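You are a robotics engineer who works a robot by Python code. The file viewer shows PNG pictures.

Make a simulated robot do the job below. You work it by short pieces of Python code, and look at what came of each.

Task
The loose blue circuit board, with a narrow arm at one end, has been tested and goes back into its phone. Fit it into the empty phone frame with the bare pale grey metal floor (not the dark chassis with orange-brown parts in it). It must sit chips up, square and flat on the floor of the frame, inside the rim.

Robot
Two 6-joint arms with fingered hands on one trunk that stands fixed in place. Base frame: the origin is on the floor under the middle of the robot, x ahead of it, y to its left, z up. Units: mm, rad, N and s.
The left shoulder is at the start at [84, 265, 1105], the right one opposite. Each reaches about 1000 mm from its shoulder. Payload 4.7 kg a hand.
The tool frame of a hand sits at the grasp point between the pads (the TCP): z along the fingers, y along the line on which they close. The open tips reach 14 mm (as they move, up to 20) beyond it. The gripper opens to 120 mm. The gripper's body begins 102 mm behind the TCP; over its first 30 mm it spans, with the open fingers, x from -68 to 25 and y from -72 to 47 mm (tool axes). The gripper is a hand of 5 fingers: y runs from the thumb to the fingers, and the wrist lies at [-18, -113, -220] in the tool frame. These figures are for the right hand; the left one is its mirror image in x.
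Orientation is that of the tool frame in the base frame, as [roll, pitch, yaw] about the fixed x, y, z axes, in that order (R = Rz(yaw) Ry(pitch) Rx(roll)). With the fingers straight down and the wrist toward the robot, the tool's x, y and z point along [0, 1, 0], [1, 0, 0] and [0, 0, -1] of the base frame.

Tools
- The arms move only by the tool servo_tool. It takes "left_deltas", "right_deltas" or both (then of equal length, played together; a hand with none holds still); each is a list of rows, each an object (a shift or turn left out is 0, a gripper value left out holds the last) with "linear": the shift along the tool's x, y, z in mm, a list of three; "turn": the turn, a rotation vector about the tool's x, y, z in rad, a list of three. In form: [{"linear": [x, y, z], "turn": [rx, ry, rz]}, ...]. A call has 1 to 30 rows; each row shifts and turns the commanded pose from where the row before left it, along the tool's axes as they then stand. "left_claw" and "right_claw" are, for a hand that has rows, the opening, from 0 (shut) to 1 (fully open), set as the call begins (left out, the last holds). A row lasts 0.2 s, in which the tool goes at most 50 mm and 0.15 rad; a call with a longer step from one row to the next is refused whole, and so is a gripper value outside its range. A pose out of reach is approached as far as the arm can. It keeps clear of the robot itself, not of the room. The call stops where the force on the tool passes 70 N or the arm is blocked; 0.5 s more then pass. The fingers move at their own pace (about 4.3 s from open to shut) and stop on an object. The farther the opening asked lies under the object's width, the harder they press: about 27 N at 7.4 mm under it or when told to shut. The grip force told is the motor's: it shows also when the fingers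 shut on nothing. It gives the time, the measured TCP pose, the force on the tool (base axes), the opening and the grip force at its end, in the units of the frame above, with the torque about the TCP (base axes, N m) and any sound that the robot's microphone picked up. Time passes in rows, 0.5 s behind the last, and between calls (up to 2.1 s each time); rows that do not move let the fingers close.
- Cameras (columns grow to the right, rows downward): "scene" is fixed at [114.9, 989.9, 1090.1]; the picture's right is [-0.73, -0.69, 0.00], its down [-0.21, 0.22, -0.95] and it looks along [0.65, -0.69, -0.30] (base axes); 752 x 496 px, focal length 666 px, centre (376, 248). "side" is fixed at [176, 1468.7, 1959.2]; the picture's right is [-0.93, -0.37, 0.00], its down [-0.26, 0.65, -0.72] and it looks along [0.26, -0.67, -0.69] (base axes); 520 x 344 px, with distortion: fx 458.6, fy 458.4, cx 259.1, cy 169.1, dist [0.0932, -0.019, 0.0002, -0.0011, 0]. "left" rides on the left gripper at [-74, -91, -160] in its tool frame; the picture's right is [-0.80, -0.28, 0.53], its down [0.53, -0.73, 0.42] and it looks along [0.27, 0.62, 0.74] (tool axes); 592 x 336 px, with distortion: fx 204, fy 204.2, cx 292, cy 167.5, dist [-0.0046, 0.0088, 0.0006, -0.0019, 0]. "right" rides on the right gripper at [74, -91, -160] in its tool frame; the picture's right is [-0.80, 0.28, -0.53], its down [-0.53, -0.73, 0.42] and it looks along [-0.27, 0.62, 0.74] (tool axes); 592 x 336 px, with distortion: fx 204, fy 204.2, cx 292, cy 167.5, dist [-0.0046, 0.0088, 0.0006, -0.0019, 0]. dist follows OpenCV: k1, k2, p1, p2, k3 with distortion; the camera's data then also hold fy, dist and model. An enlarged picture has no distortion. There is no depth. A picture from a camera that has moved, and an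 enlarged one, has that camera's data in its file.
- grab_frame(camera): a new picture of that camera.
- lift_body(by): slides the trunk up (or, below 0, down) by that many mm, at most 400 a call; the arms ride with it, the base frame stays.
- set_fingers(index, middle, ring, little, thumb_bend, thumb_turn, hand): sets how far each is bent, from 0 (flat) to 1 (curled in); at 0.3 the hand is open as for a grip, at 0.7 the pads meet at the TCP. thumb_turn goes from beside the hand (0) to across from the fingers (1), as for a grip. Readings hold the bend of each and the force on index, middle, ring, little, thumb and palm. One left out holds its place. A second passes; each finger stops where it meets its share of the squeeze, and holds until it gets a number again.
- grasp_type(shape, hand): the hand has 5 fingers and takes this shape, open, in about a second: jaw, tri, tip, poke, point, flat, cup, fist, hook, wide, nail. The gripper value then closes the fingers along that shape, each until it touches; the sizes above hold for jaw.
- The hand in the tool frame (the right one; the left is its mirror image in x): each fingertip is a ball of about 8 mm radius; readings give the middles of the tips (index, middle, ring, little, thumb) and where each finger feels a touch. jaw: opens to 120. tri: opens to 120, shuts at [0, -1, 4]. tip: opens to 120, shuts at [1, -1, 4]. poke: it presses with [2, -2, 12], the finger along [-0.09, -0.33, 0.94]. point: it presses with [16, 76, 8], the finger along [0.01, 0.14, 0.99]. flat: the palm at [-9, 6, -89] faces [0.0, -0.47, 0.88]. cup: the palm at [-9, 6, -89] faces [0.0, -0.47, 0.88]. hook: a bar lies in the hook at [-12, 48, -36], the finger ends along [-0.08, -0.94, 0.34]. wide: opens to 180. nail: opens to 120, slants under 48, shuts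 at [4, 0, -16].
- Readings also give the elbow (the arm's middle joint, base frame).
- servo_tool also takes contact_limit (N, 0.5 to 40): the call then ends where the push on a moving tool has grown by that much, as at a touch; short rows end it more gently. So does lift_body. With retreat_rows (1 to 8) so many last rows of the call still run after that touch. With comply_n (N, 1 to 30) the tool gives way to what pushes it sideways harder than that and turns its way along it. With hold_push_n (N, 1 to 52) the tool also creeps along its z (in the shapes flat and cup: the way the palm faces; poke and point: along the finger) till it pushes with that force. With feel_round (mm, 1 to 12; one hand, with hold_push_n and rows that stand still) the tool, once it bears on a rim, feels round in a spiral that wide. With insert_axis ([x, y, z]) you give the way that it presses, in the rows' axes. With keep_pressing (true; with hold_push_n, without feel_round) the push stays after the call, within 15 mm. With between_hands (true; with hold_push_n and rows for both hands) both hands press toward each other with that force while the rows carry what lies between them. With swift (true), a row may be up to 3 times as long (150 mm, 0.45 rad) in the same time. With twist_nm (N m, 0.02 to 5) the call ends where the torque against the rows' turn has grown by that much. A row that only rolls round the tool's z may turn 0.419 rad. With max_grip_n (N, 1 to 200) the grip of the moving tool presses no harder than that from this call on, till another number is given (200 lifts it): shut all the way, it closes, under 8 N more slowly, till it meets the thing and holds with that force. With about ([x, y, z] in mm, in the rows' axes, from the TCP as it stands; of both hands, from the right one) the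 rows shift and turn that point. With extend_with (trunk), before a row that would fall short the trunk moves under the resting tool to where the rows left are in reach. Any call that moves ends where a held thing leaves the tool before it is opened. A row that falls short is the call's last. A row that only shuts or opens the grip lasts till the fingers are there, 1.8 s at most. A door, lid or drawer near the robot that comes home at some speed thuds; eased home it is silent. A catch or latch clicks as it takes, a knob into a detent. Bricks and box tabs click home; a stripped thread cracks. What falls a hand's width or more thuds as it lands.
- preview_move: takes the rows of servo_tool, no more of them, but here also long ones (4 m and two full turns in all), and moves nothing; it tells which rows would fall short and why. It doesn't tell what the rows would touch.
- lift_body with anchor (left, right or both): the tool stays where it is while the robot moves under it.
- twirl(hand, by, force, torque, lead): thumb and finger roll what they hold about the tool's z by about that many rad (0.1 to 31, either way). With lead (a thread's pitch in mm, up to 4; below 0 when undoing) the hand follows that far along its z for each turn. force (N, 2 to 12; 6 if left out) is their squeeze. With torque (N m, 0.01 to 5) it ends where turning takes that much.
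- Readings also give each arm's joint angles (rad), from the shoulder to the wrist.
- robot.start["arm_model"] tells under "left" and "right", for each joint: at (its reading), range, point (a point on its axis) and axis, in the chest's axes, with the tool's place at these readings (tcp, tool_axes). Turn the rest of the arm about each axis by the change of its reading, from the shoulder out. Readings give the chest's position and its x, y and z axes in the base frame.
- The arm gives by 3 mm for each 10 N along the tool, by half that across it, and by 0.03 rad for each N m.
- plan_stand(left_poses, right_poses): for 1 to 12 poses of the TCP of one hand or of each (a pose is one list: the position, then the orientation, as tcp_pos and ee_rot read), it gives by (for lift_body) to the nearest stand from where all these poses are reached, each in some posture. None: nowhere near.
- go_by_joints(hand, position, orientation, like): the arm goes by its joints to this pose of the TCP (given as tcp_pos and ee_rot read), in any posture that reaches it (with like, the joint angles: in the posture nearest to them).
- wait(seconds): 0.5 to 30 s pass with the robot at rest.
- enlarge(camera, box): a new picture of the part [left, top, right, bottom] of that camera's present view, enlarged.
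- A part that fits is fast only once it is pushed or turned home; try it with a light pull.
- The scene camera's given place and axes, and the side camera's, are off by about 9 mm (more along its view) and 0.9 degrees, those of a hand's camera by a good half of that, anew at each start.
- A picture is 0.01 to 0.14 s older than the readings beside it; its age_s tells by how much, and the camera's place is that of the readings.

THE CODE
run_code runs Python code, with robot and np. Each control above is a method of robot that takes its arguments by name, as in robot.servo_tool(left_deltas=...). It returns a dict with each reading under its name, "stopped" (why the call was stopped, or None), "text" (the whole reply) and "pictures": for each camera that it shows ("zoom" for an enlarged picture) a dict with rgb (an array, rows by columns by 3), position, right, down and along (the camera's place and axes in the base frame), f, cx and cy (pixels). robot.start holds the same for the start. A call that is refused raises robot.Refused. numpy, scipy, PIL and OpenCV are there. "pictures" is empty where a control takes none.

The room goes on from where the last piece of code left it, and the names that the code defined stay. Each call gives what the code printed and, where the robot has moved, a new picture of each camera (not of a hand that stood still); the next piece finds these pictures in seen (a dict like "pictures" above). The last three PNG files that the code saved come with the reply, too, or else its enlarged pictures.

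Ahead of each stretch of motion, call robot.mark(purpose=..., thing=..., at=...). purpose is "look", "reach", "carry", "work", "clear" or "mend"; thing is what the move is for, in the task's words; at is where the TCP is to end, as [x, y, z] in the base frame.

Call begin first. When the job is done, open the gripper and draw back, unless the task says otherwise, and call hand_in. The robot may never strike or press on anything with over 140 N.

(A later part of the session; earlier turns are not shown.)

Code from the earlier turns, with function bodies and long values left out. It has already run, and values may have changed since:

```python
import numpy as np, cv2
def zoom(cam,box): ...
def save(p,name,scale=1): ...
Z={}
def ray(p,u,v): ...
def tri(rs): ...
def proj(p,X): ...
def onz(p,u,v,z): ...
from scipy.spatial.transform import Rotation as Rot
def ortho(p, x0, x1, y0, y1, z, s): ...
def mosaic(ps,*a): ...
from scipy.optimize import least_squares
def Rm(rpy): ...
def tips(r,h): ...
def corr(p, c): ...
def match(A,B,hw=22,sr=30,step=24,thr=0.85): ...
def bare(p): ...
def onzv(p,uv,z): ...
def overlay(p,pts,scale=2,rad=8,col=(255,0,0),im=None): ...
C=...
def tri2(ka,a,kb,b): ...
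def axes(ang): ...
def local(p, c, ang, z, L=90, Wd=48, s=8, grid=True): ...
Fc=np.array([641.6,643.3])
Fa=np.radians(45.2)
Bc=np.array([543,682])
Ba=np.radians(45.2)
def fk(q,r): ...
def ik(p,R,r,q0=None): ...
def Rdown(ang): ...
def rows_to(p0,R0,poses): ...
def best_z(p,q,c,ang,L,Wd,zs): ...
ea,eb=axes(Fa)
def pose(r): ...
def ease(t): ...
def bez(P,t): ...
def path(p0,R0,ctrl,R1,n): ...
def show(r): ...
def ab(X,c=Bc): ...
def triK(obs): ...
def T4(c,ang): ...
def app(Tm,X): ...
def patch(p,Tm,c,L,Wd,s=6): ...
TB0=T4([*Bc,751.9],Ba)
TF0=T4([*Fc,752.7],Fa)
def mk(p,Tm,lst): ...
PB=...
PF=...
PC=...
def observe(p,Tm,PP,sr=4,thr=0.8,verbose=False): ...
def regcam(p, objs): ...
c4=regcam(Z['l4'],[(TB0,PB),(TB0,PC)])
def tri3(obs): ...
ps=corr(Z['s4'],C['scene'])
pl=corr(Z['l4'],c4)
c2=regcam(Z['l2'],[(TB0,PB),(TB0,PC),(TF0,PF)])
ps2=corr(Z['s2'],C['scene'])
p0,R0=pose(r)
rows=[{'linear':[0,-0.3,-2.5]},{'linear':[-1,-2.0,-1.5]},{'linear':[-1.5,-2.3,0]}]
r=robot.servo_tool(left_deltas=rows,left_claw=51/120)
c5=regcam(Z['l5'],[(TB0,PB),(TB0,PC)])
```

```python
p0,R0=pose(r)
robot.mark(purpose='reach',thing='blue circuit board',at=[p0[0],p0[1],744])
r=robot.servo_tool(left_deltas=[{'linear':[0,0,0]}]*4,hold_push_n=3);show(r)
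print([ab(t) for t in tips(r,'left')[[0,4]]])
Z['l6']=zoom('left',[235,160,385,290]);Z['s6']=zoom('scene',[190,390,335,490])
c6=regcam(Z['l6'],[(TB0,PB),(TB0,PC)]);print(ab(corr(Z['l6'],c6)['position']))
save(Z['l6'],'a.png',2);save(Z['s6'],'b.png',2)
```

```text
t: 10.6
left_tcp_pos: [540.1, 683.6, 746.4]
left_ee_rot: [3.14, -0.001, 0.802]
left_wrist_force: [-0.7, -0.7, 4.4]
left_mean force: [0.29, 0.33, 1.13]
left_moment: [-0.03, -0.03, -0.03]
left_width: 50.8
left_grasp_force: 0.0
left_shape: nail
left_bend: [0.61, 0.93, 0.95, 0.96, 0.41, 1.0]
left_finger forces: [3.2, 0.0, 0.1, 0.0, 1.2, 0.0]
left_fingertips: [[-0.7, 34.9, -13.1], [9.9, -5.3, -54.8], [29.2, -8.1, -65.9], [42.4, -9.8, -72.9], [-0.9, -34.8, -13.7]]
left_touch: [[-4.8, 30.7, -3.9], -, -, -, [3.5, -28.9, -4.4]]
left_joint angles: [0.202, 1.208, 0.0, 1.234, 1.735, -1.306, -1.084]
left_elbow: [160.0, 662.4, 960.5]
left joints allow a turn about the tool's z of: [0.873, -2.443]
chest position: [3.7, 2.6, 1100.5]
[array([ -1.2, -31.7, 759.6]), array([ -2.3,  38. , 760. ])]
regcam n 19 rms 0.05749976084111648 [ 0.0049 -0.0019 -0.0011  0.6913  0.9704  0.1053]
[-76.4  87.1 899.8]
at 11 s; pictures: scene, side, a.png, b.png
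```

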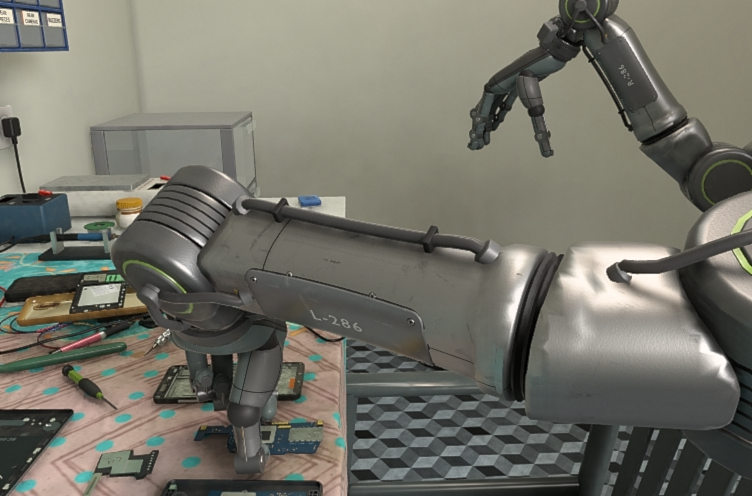

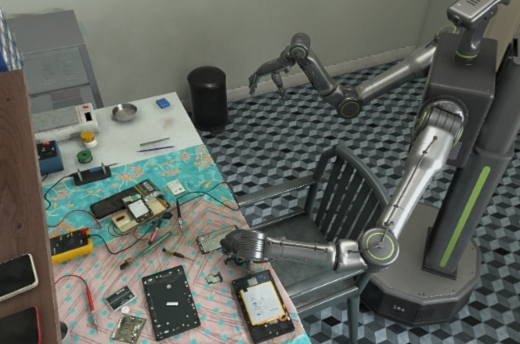

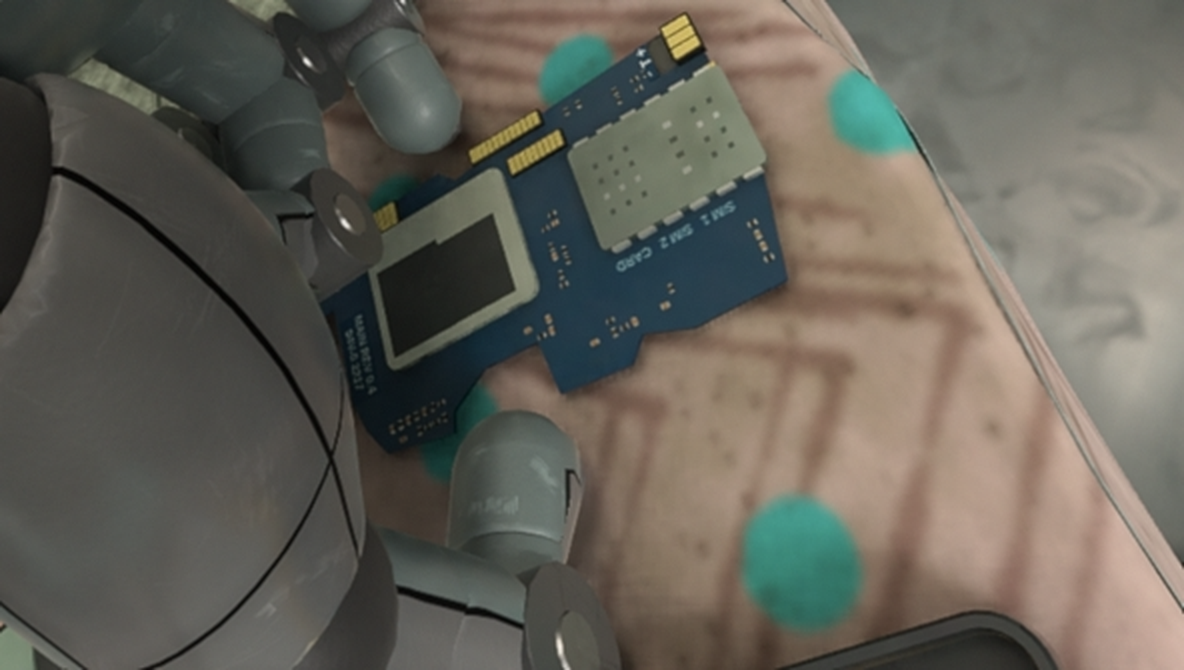

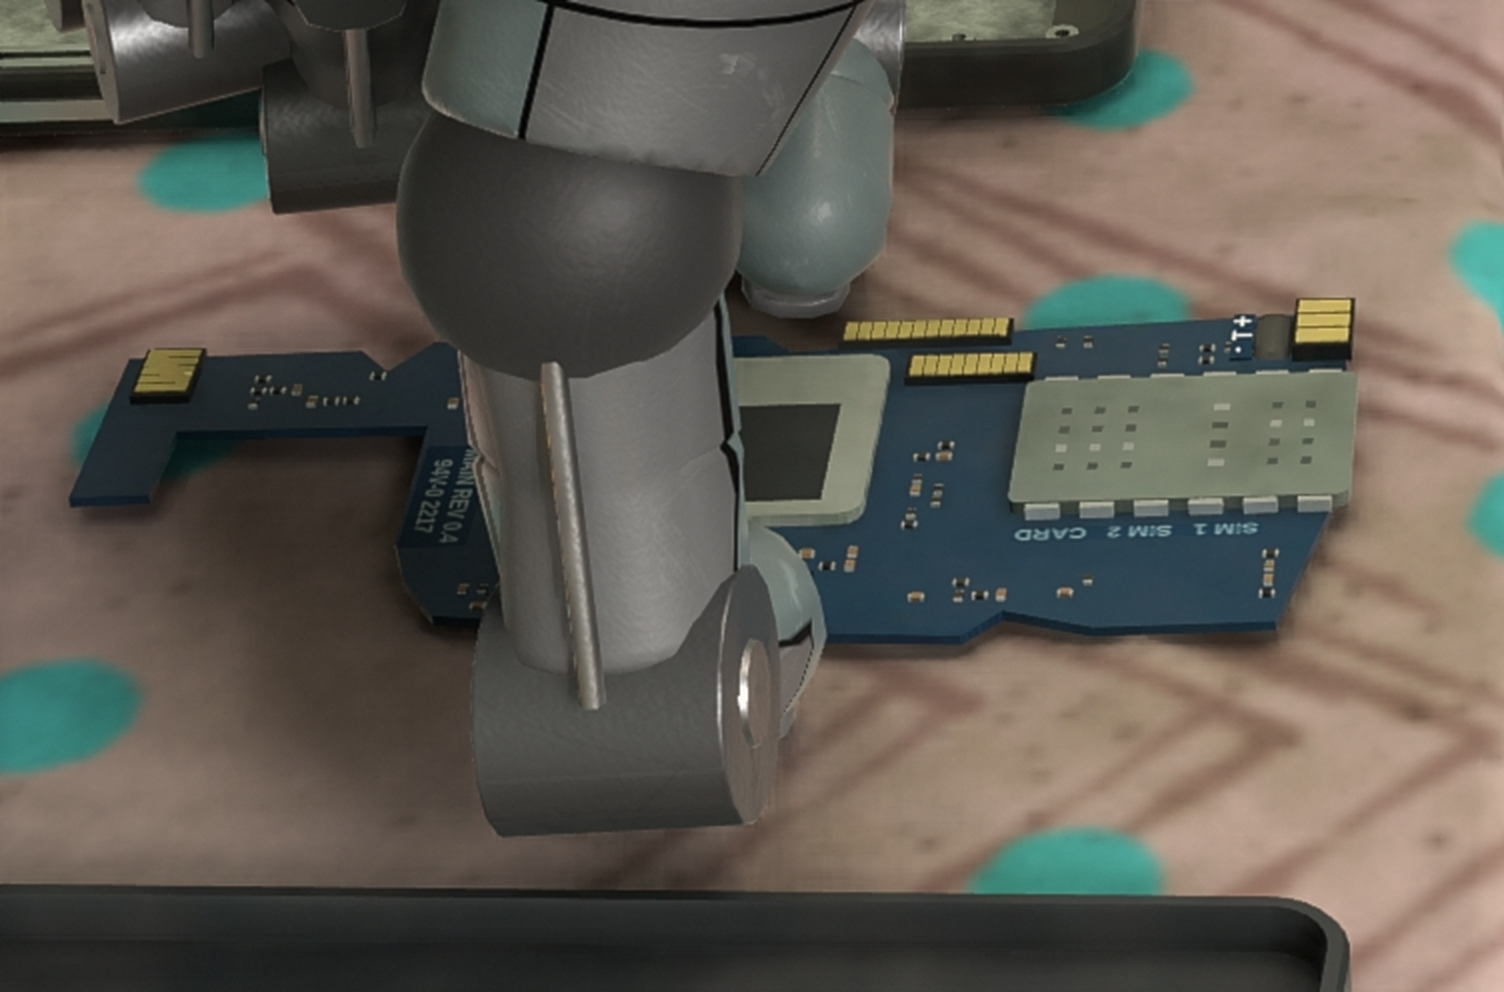

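```python
r=robot.servo_tool(left_deltas=[{'linear':[0,-1.2,0.9]},{'linear':[0,0,0.8]}]+[{'linear':[0,0,0]}]*3,left_claw=47.6/120,hold_push_n=3);show(r)
print([ab(t) for t in tips(r,'left')[[0,4]]])
Z['l7']=zoom('left',[235,160,385,290]);Z['s7']=zoom('scene',[190,390,335,490])
c7=regcam(Z['l7'],[(TB0,PB),(TB0,PC)]);print(ab(corr(Z['l7'],c7)['position']))
save(Z['l7'],'a.png',2);save(Z['s7'],'b.png',2)
```

```text
t: 12.2
left_tcp_pos: [539.8, 685.3, 744.0]
left_ee_rot: [3.139, -0.001, 0.802]
left_wrist_force: [-0.8, 0.4, -0.1]
left_mean force: [0.44, -0.04, 0.66]
left_moment: [-0.03, -0.06, 0.02]
left_width: 47.0
left_grasp_force: 0.0
left_shape: nail
left_bend: [0.64, 0.93, 0.96, 0.97, 0.43, 1.0]
left_finger forces: [1.2, 0.1, 0.1, 0.0, 0.1, 0.1]
left_fingertips: [[-1.4, 32.8, -14.3], [9.9, -5.3, -54.8], [29.0, -7.8, -66.6], [43.0, -9.5, -74.7], [-2.9, -33.6, -15.7]]
left_touch: [[-5.5, 28.0, -5.7], -, -, -, -]
left_joint angles: [0.199, 1.208, 0.0, 1.23, 1.737, -1.304, -1.089]
left_elbow: [156.7, 661.3, 960.1]
left joints allow a turn about the tool's z of: [0.873, -2.443]
chest position: [3.9, 2.9, 1100.4]
stopped in row 5 (left hand): the held thing left the tool; the commanded pose is now the measured one
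[array([ -0.9, -28.2, 758.4]), array([ -3.3,  38.2, 759.6])]
regcam n 16 rms 0.09237706080010429 [ 0.0247  0.0087  0.0227 -0.809   3.3373 -0.1138]
[-73.6  89.3 897.6]
at 12 s; pictures: scene, left, side, a.png, b.png
```

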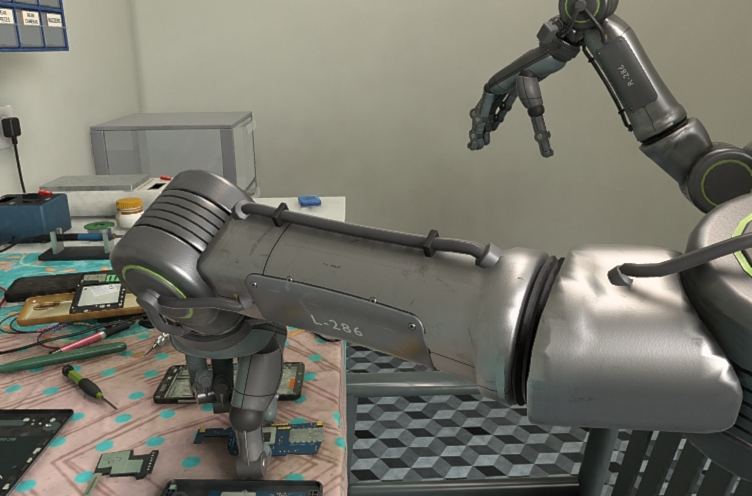

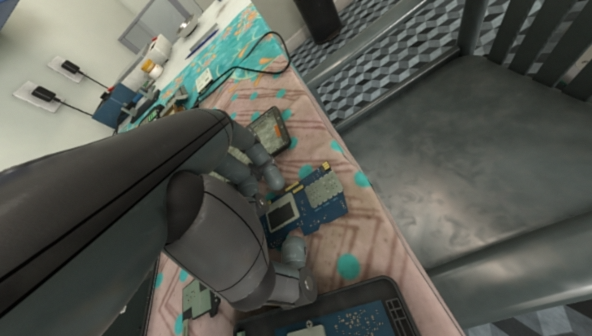

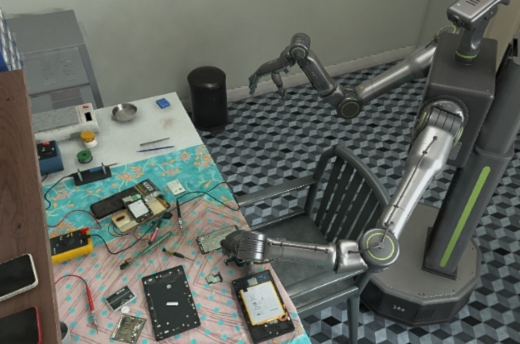

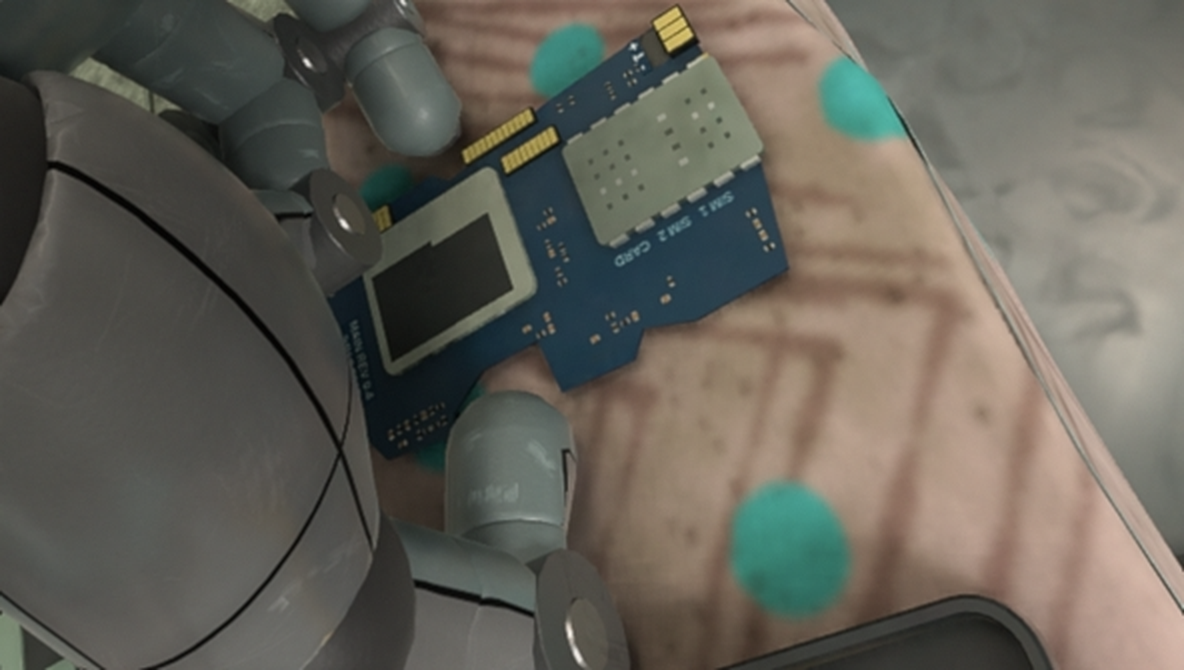

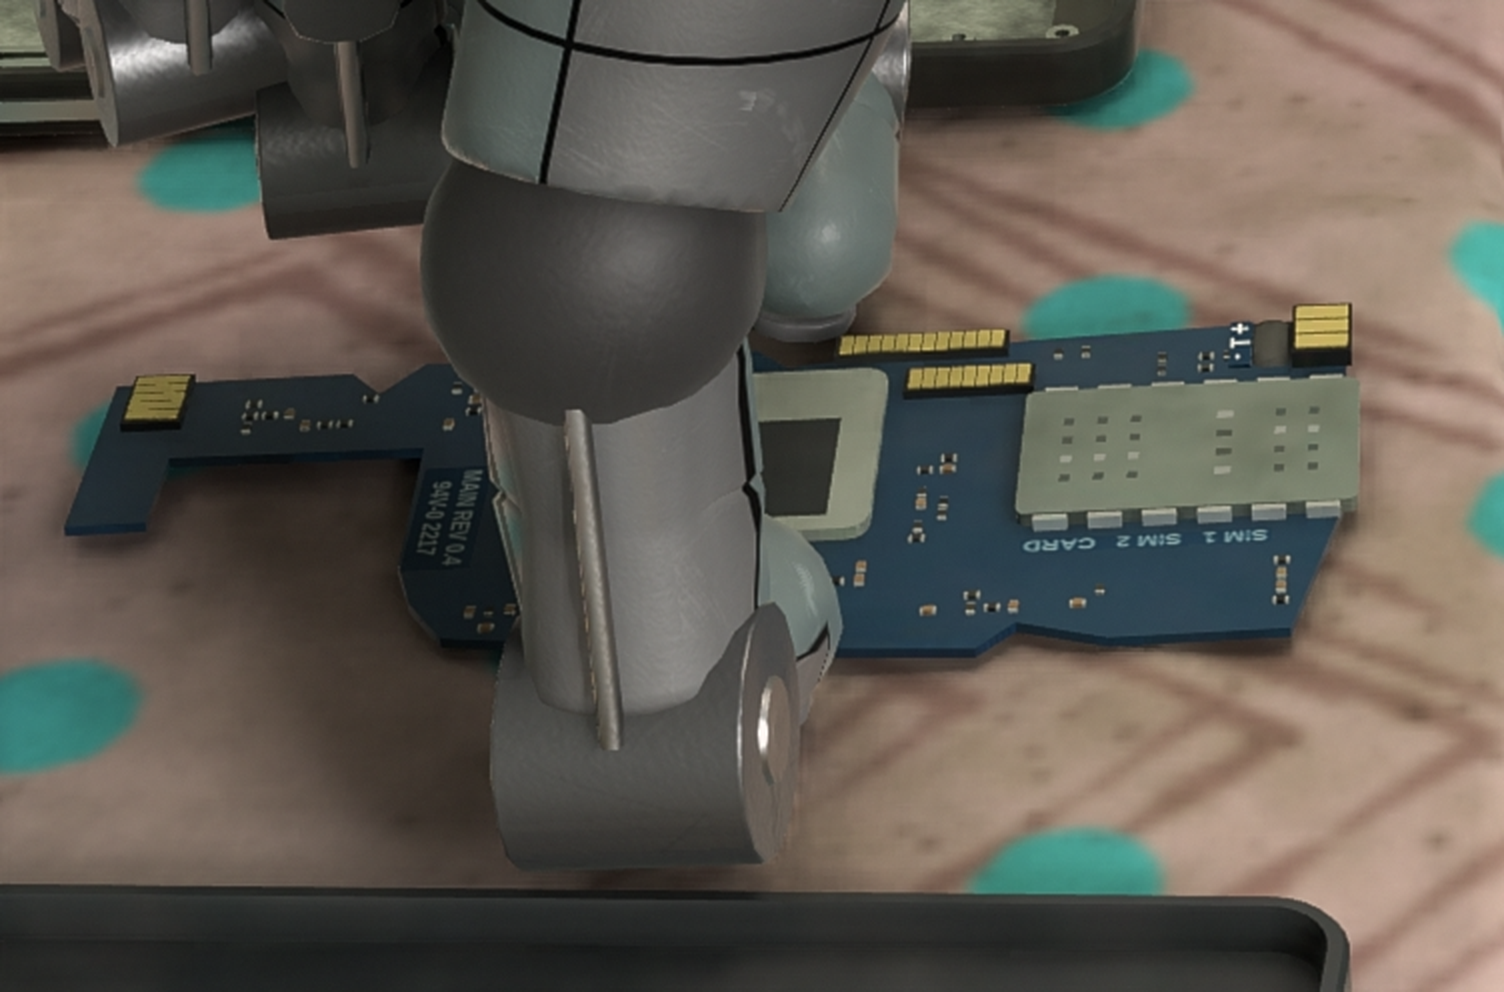

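```python
r=robot.servo_tool(left_deltas=[{'linear':[0,0,0]}]*2,hold_push_n=3);show(r)
if r['left_finger forces'][0]>0.5:
    r=robot.servo_tool(left_deltas=[{'linear':[0,0,0]}]*3,left_claw=0,hold_push_n=3,max_grip_n=5);show(r)
print([ab(t) for t in tips(r,'left')[[0,4]]])
Z['l8']=zoom('left',[235,160,385,290]);Z['s8']=zoom('scene',[190,390,335,490])
save(Z['l8'],'a.png',2);save(Z['s8'],'b.png',2)
```

```text
t: 12.8
left_tcp_pos: [540.2, 685.4, 744.0]
left_ee_rot: [3.138, 0.001, 0.801]
left_wrist_force: [0.3, -0.6, 2.9]
left_mean force: [-0.45, 0.38, 1.17]
left_moment: [-0.08, 0.0, -0.03]
left_width: 48.3
left_grasp_force: 0.1
left_shape: nail
left_bend: [0.63, 0.93, 0.95, 0.96, 0.43, 1.0]
left_finger forces: [2.5, 0.0, 0.1, 0.1, 0.1, 0.0]
left_fingertips: [[-1.8, 33.6, -14.2], [9.9, -5.3, -54.8], [29.4, -8.0, -66.0], [43.9, -9.8, -74.6], [-2.9, -33.6, -15.7]]
left_touch: [[-6.6, 28.9, -6.1], -, -, -, -]
left_joint angles: [0.201, 1.206, 0.0, 1.227, 1.737, -1.306, -1.091]
left_elbow: [159.0, 662.9, 960.0]
left joints allow a turn about the tool's z of: [0.873, -2.443]
chest position: [3.8, 2.8, 1100.4]
t: 14.4
left_tcp_pos: [538.7, 685.5, 743.8]
left_ee_rot: [3.139, 0.0, 0.803]
left_wrist_force: [-0.7, -1.1, 2.9]
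left_mean force: [0.68, -0.32, 2.14]
left_moment: [-0.03, -0.04, -0.01]
left_width: 40.5
left_grasp_force: 4.8
left_shape: nail
left_bend: [0.68, 0.99, 1.0, 1.0, 0.48, 1.0]
left_finger forces: [6.4, 0.0, 0.1, 0.0, 4.2, 0.0]
left_fingertips: [[-1.4, 29.1, -15.2], [10.2, -4.8, -66.1], [30.1, -6.6, -73.3], [44.2, -8.2, -81.2], [-2.4, -30.4, -16.4]]
left_touch: [[0.2, 23.3, -8.1], -, -, -, [-0.6, -24.2, -7.2]]
left_joint angles: [0.202, 1.206, 0.0, 1.227, 1.735, -1.306, -1.091]
left_elbow: [159.0, 662.9, 960.0]
left joints allow a turn about the tool's z of: [0.873, -2.443]
chest position: [3.9, 2.7, 1100.4]
[array([ -1.5, -23.6, 759.1]), array([ -3.4,  35.9, 760.1])]
at 14 s; pictures: scene, left, side, a.png, b.png
```

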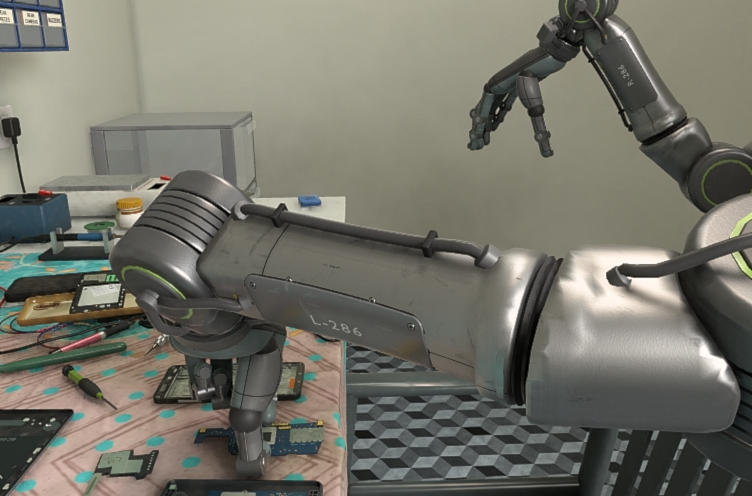

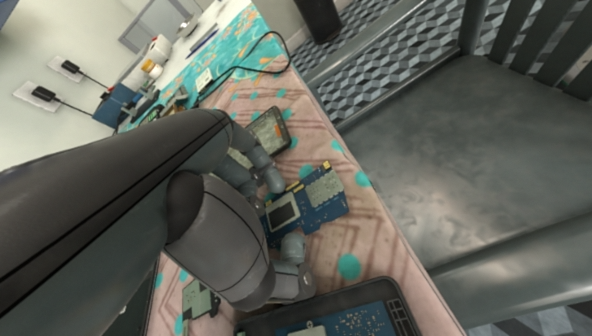

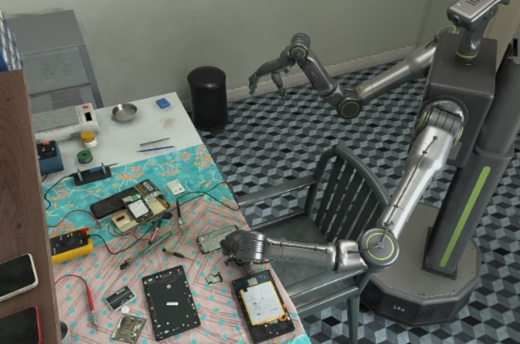

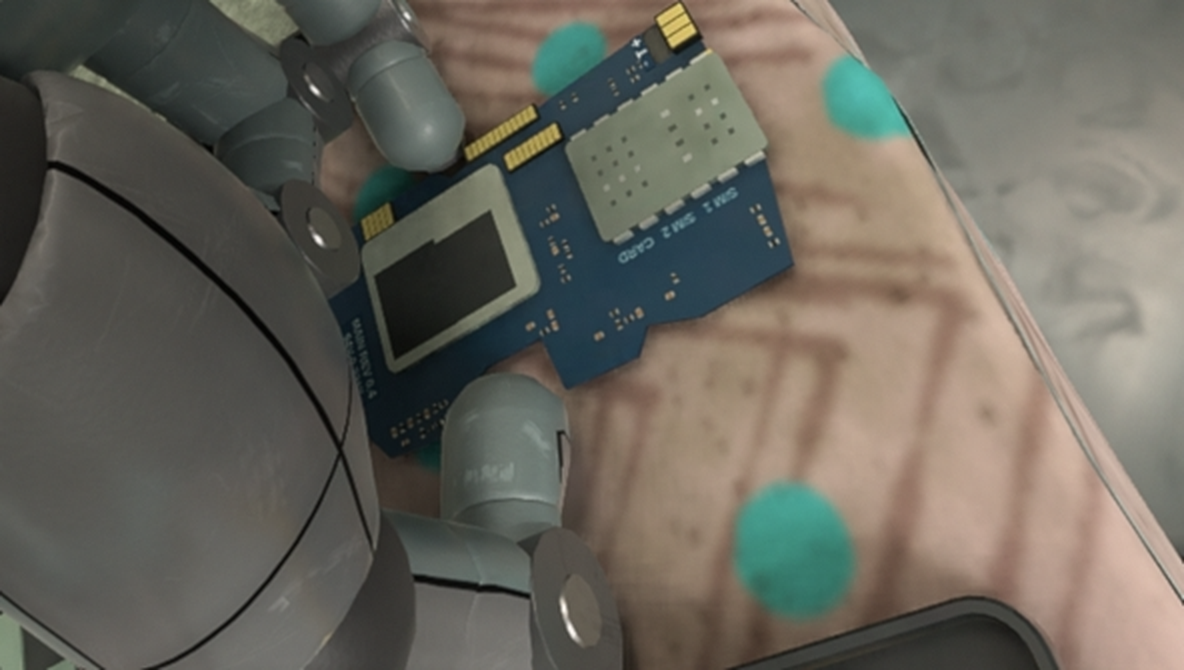

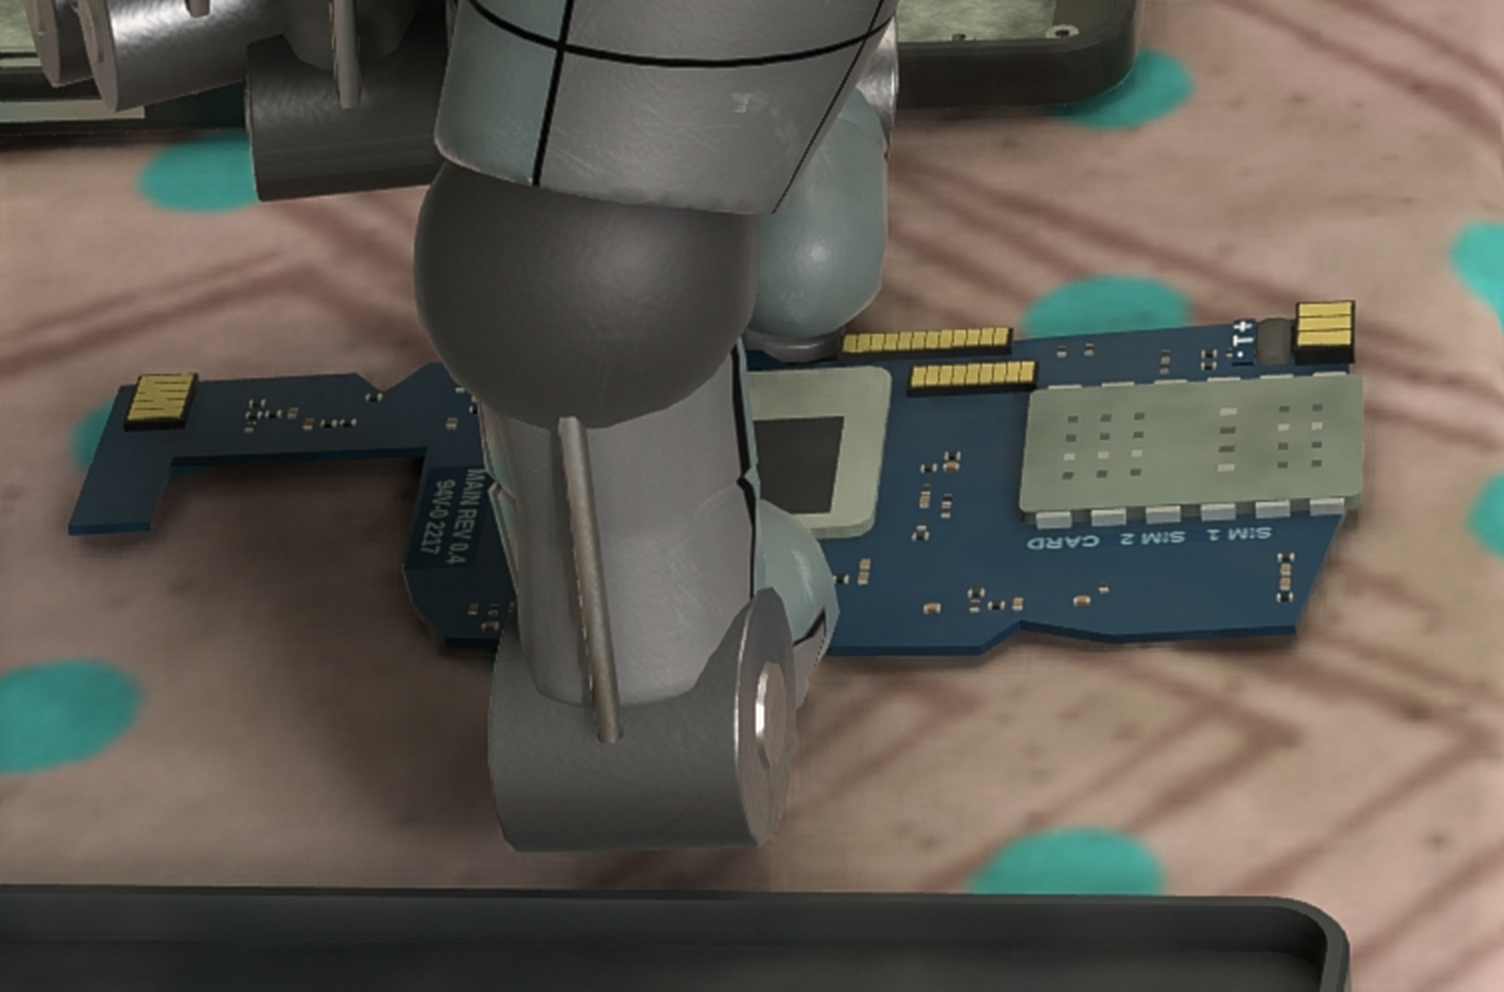

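```python
p0,R0=pose(r)
robot.mark(purpose='carry',thing='blue circuit board',at=[p0[0],p0[1],p0[2]+20])
r=robot.servo_tool(left_deltas=[{'linear':[0,0,-4]},{'linear':[0,0,-8]},{'linear':[0,0,-8]}]);show(r)
Z['l9']=zoom('left',[235,150,385,280]);Z['s9']=zoom('scene',[185,375,335,474]);Z['d9']=zoom('side',[214,237,274,277])
def delta(v):
    D=np.eye(4);D[:3,:3]=Rot.from_rotvec(v[:3]).as_matrix();D[:3,3]=v[3:];return D
def track(ps,Tm,PP,thr=0.8):
    for it in range(4):
        ob=[(p,)+observe(p,Tm,PP,sr=5 if it==0 else 2.5,thr=thr) for p in ps]
        def f(v):
            Tn=Tm@delta(v)
            return np.concatenate([((proj(p,app(Tn,X))-U)/p['f']*np.linalg.norm(Tm[:3,3]-p['position'])/0.1).ravel() for p,X,U in ob if len(X)]+[v/np.array([.1]*3+[5]*3)])
        o=least_squares(f,np.zeros(6),loss='soft_l1',x_scale=[.01]*3+[1]*3);Tm=Tm@delta(o.x)
    print('track n',[len(x[1]) for x in ob],'med',np.median(abs(o.fun[:-6]))*0.1)
    return Tm
def rel(Tm,T0):
    D=np.linalg.inv(T0)@Tm;return D[:3,3].round(2),np.degrees(Rot.from_matrix(D[:3,:3]).as_rotvec()).round(2)
save(Z['l9'],'a.png',2);save(Z['s9'],'b.png',2)
TB=track([corr(Z['s9'],C['scene']),corr(Z['d9'],C['side'])],TB0@delta([0,0,0.03,-0.3,2,19]),PB);print(rel(TB,TB0))
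TBl=track([corr(Z['l9'],c6)],TB,PB);print(rel(TBl,TB0))
```

```text
t: 15.5
left_tcp_pos: [540.2, 685.7, 762.4]
left_ee_rot: [3.14, 0.0, 0.803]
left_wrist_force: [-0.3, -0.8, 0.0]
left_moment: [0.02, -0.01, 0.01]
left_width: 40.4
left_grasp_force: 4.8
left_shape: nail
left_bend: [0.68, 0.99, 1.0, 1.0, 0.48, 1.0]
left_finger forces: [3.8, 0.0, 0.1, 0.0, 3.7, 0.0]
left_fingertips: [[-1.4, 29.1, -15.2], [9.9, -3.0, -67.3], [28.9, -6.2, -76.0], [42.9, -8.0, -82.2], [-2.4, -30.4, -16.4]]
left_touch: [[4.2, 22.9, -7.8], -, -, -, [-0.7, -23.9, -7.5]]
left_joint angles: [0.202, 1.237, 0.0, 1.25, 1.756, -1.312, -1.065]
left_elbow: [156.1, 669.5, 972.8]
left joints allow a turn about the tool's z of: [0.873, -2.269]
chest position: [4.1, 3.1, 1100.4]
track n [11, 4] med 0.04757168290176569
(array([-0.76,  3.03, 19.09]), array([ 0.42, -0.38,  2.04]))
track n [14] med 0.030565710906725743
(array([-2.51,  2.26, 19.35]), array([ 0.04, -0.06,  1.98]))
at 16 s; pictures: scene, left, side, a.png, b.png
```

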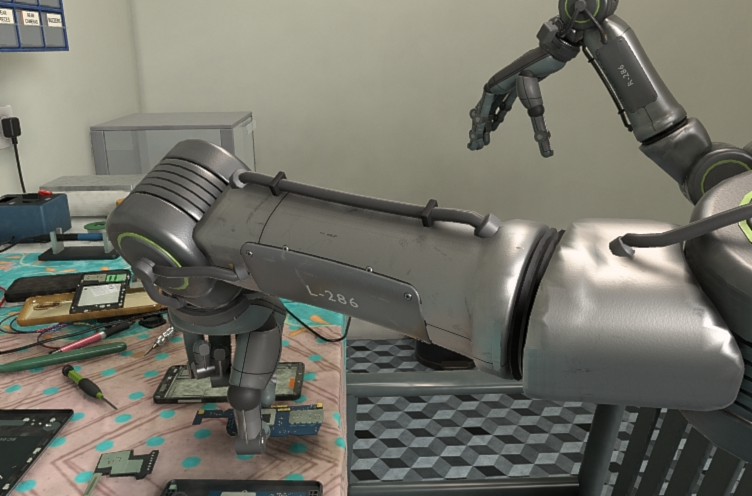

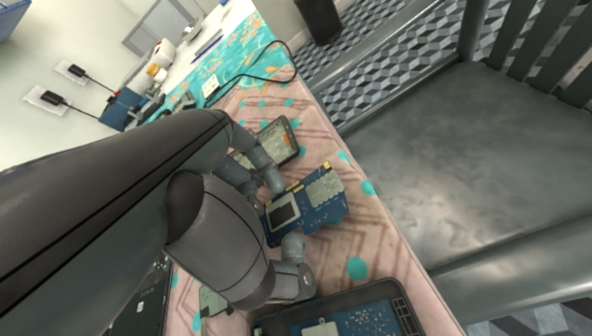

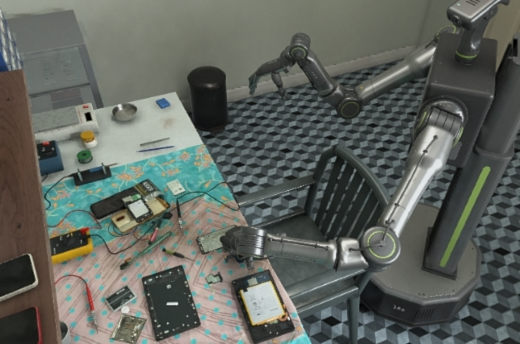

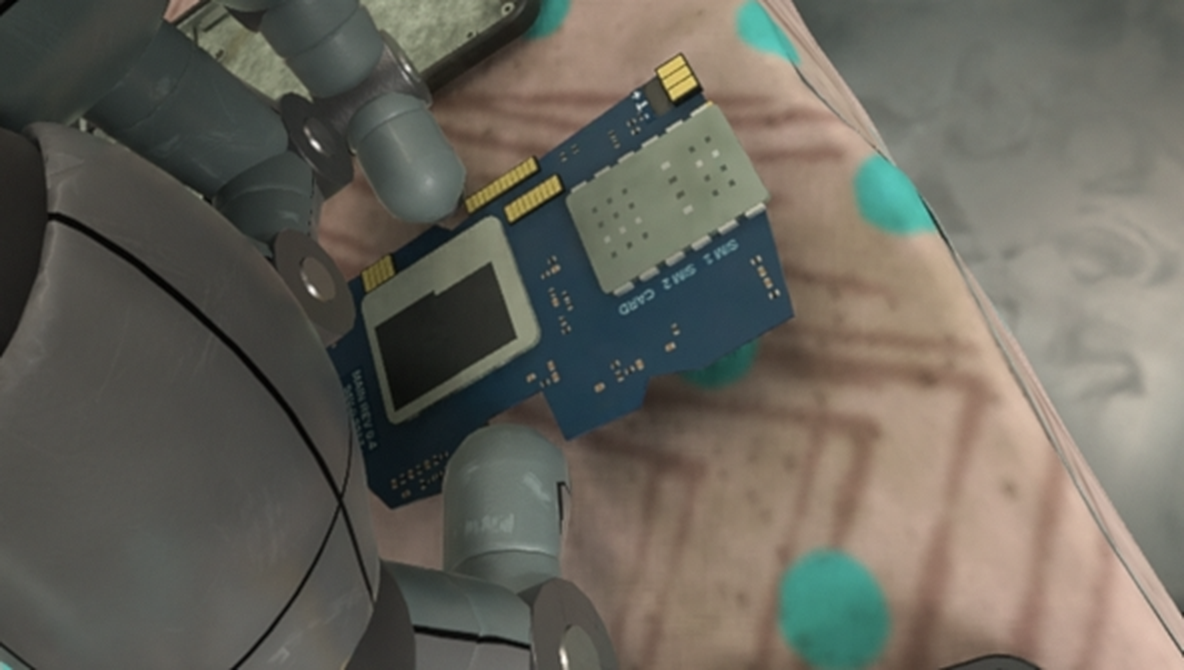

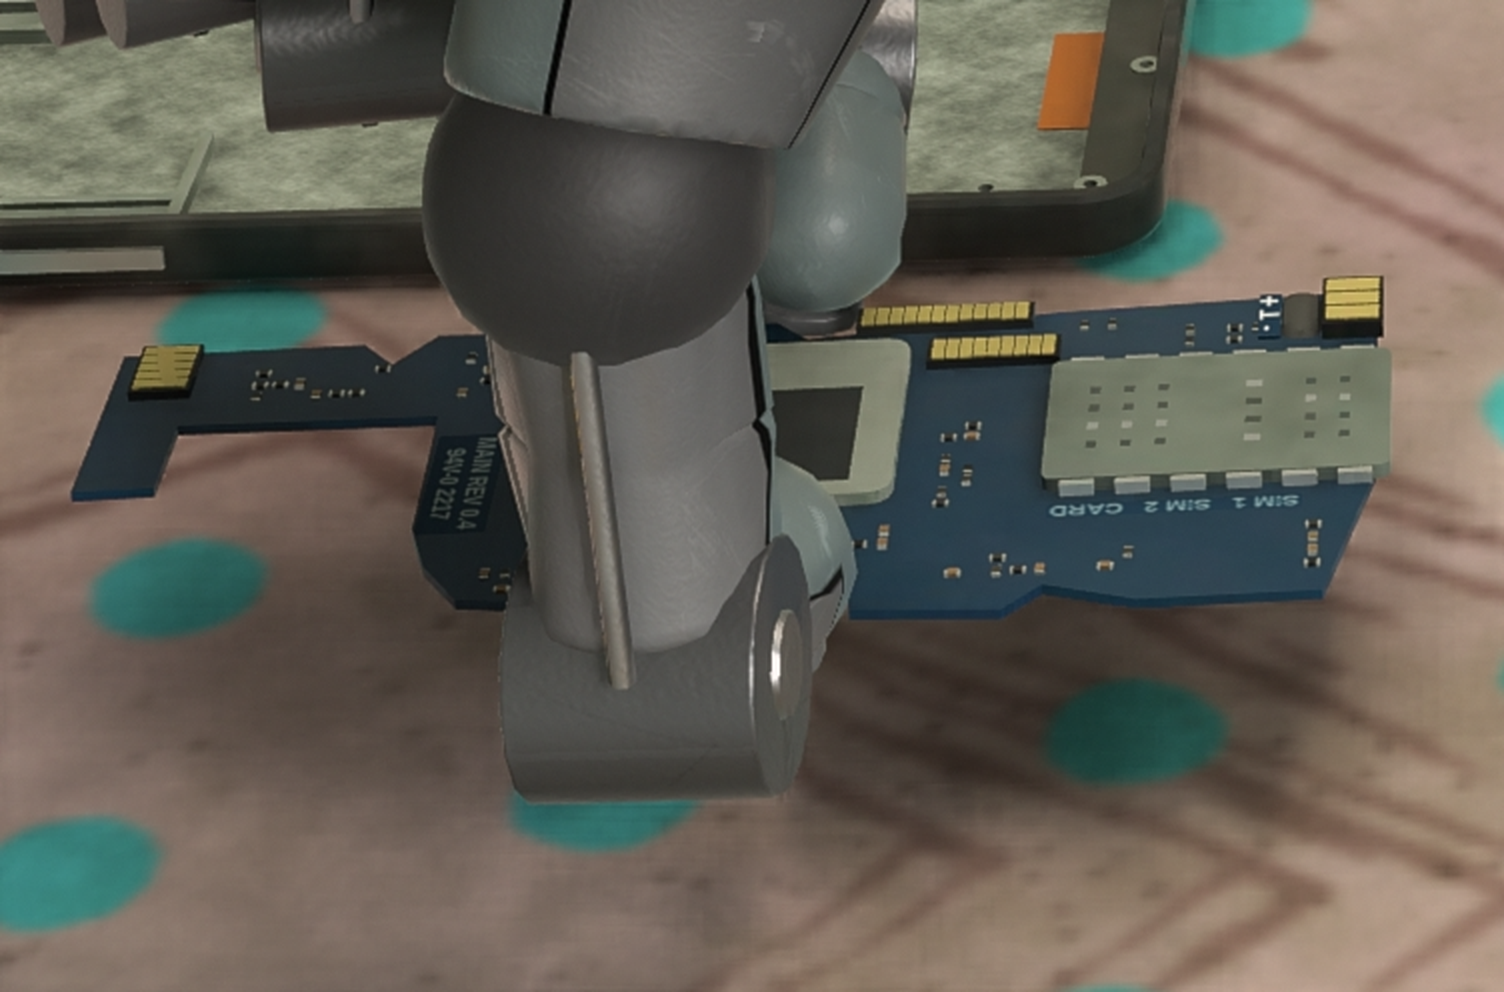

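```python
def Ttool(r):
    p,R=pose(r);M_=np.eye(4);M_[:3,:3]=R;M_[:3,3]=p;return M_
TB=TB0@delta([0.002,-0.003,np.radians(2.0),-0.76,3.03,19.1])
Tg=TF0@delta([0.002,-0.003,np.radians(-0.2),-4.5,-3.0,11.5])
Tt=Tg@np.linalg.inv(TB)@Ttool(r)
p0,R0=pose(r);p1=Tt[:3,3];print(p1)
robot.mark(purpose='carry',thing='blue circuit board into the empty phone frame',at=[p1[0],p1[1],p1[2]-8])
r=robot.servo_tool(left_deltas=path(p0,R0,[p0+(p1-p0)*0.2+[0,0,8],p1+[0,0,16],p1],Tt[:3,:3],11));show(r)
Z['l10']=zoom('left',[235,140,405,290]);Z['s10']=zoom('scene',[148,330,312,438]);Z['d10']=zoom('side',[190,219,250,259])
TB=track([corr(Z['s10'],C['scene']),corr(Z['d10'],C['side'])],Tg,PB);print(rel(TB,TF0))
save(Z['l10'],'a.png',2);save(Z['s10'],'b.png',2);save(Z['d10'],'c.png',2)
```

```text
[640.5237 640.1002 755.6   ]
t: 18.0
left_tcp_pos: [639.2, 640.9, 755.8]
left_ee_rot: [3.137, 0.002, 0.763]
left_wrist_force: [0.2, 0.7, -0.2]
left_moment: [0.01, 0.03, 0.01]
left_width: 40.4
left_grasp_force: 4.7
left_shape: nail
left_bend: [0.68, 0.99, 1.0, 1.0, 0.48, 1.0]
left_finger forces: [3.8, 0.0, 0.0, 0.1, 3.8, 0.0]
left_fingertips: [[-1.4, 29.1, -15.2], [9.9, -3.0, -67.3], [28.9, -6.2, -76.0], [42.9, -8.0, -82.2], [-2.4, -30.4, -16.4]]
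left_touch: [[3.7, 22.7, -7.9], -, -, -, [-1.3, -24.2, -7.4]]
left_joint angles: [0.517, 1.025, 0.0, 1.047, 1.48, -1.457, -1.082]
left_elbow: [265.5, 612.4, 936.2]
left joints allow a turn about the tool's z of: [0.698, -2.443]
chest position: [4.5, 2.8, 1100.5]
track n [10, 5] med 0.056474021805792265
(array([-4.09, -2.89, 11.5 ]), array([ 0.31, -0.13, -0.51]))
at 18 s; pictures: scene, left, side, a.png, b.png, c.png
```

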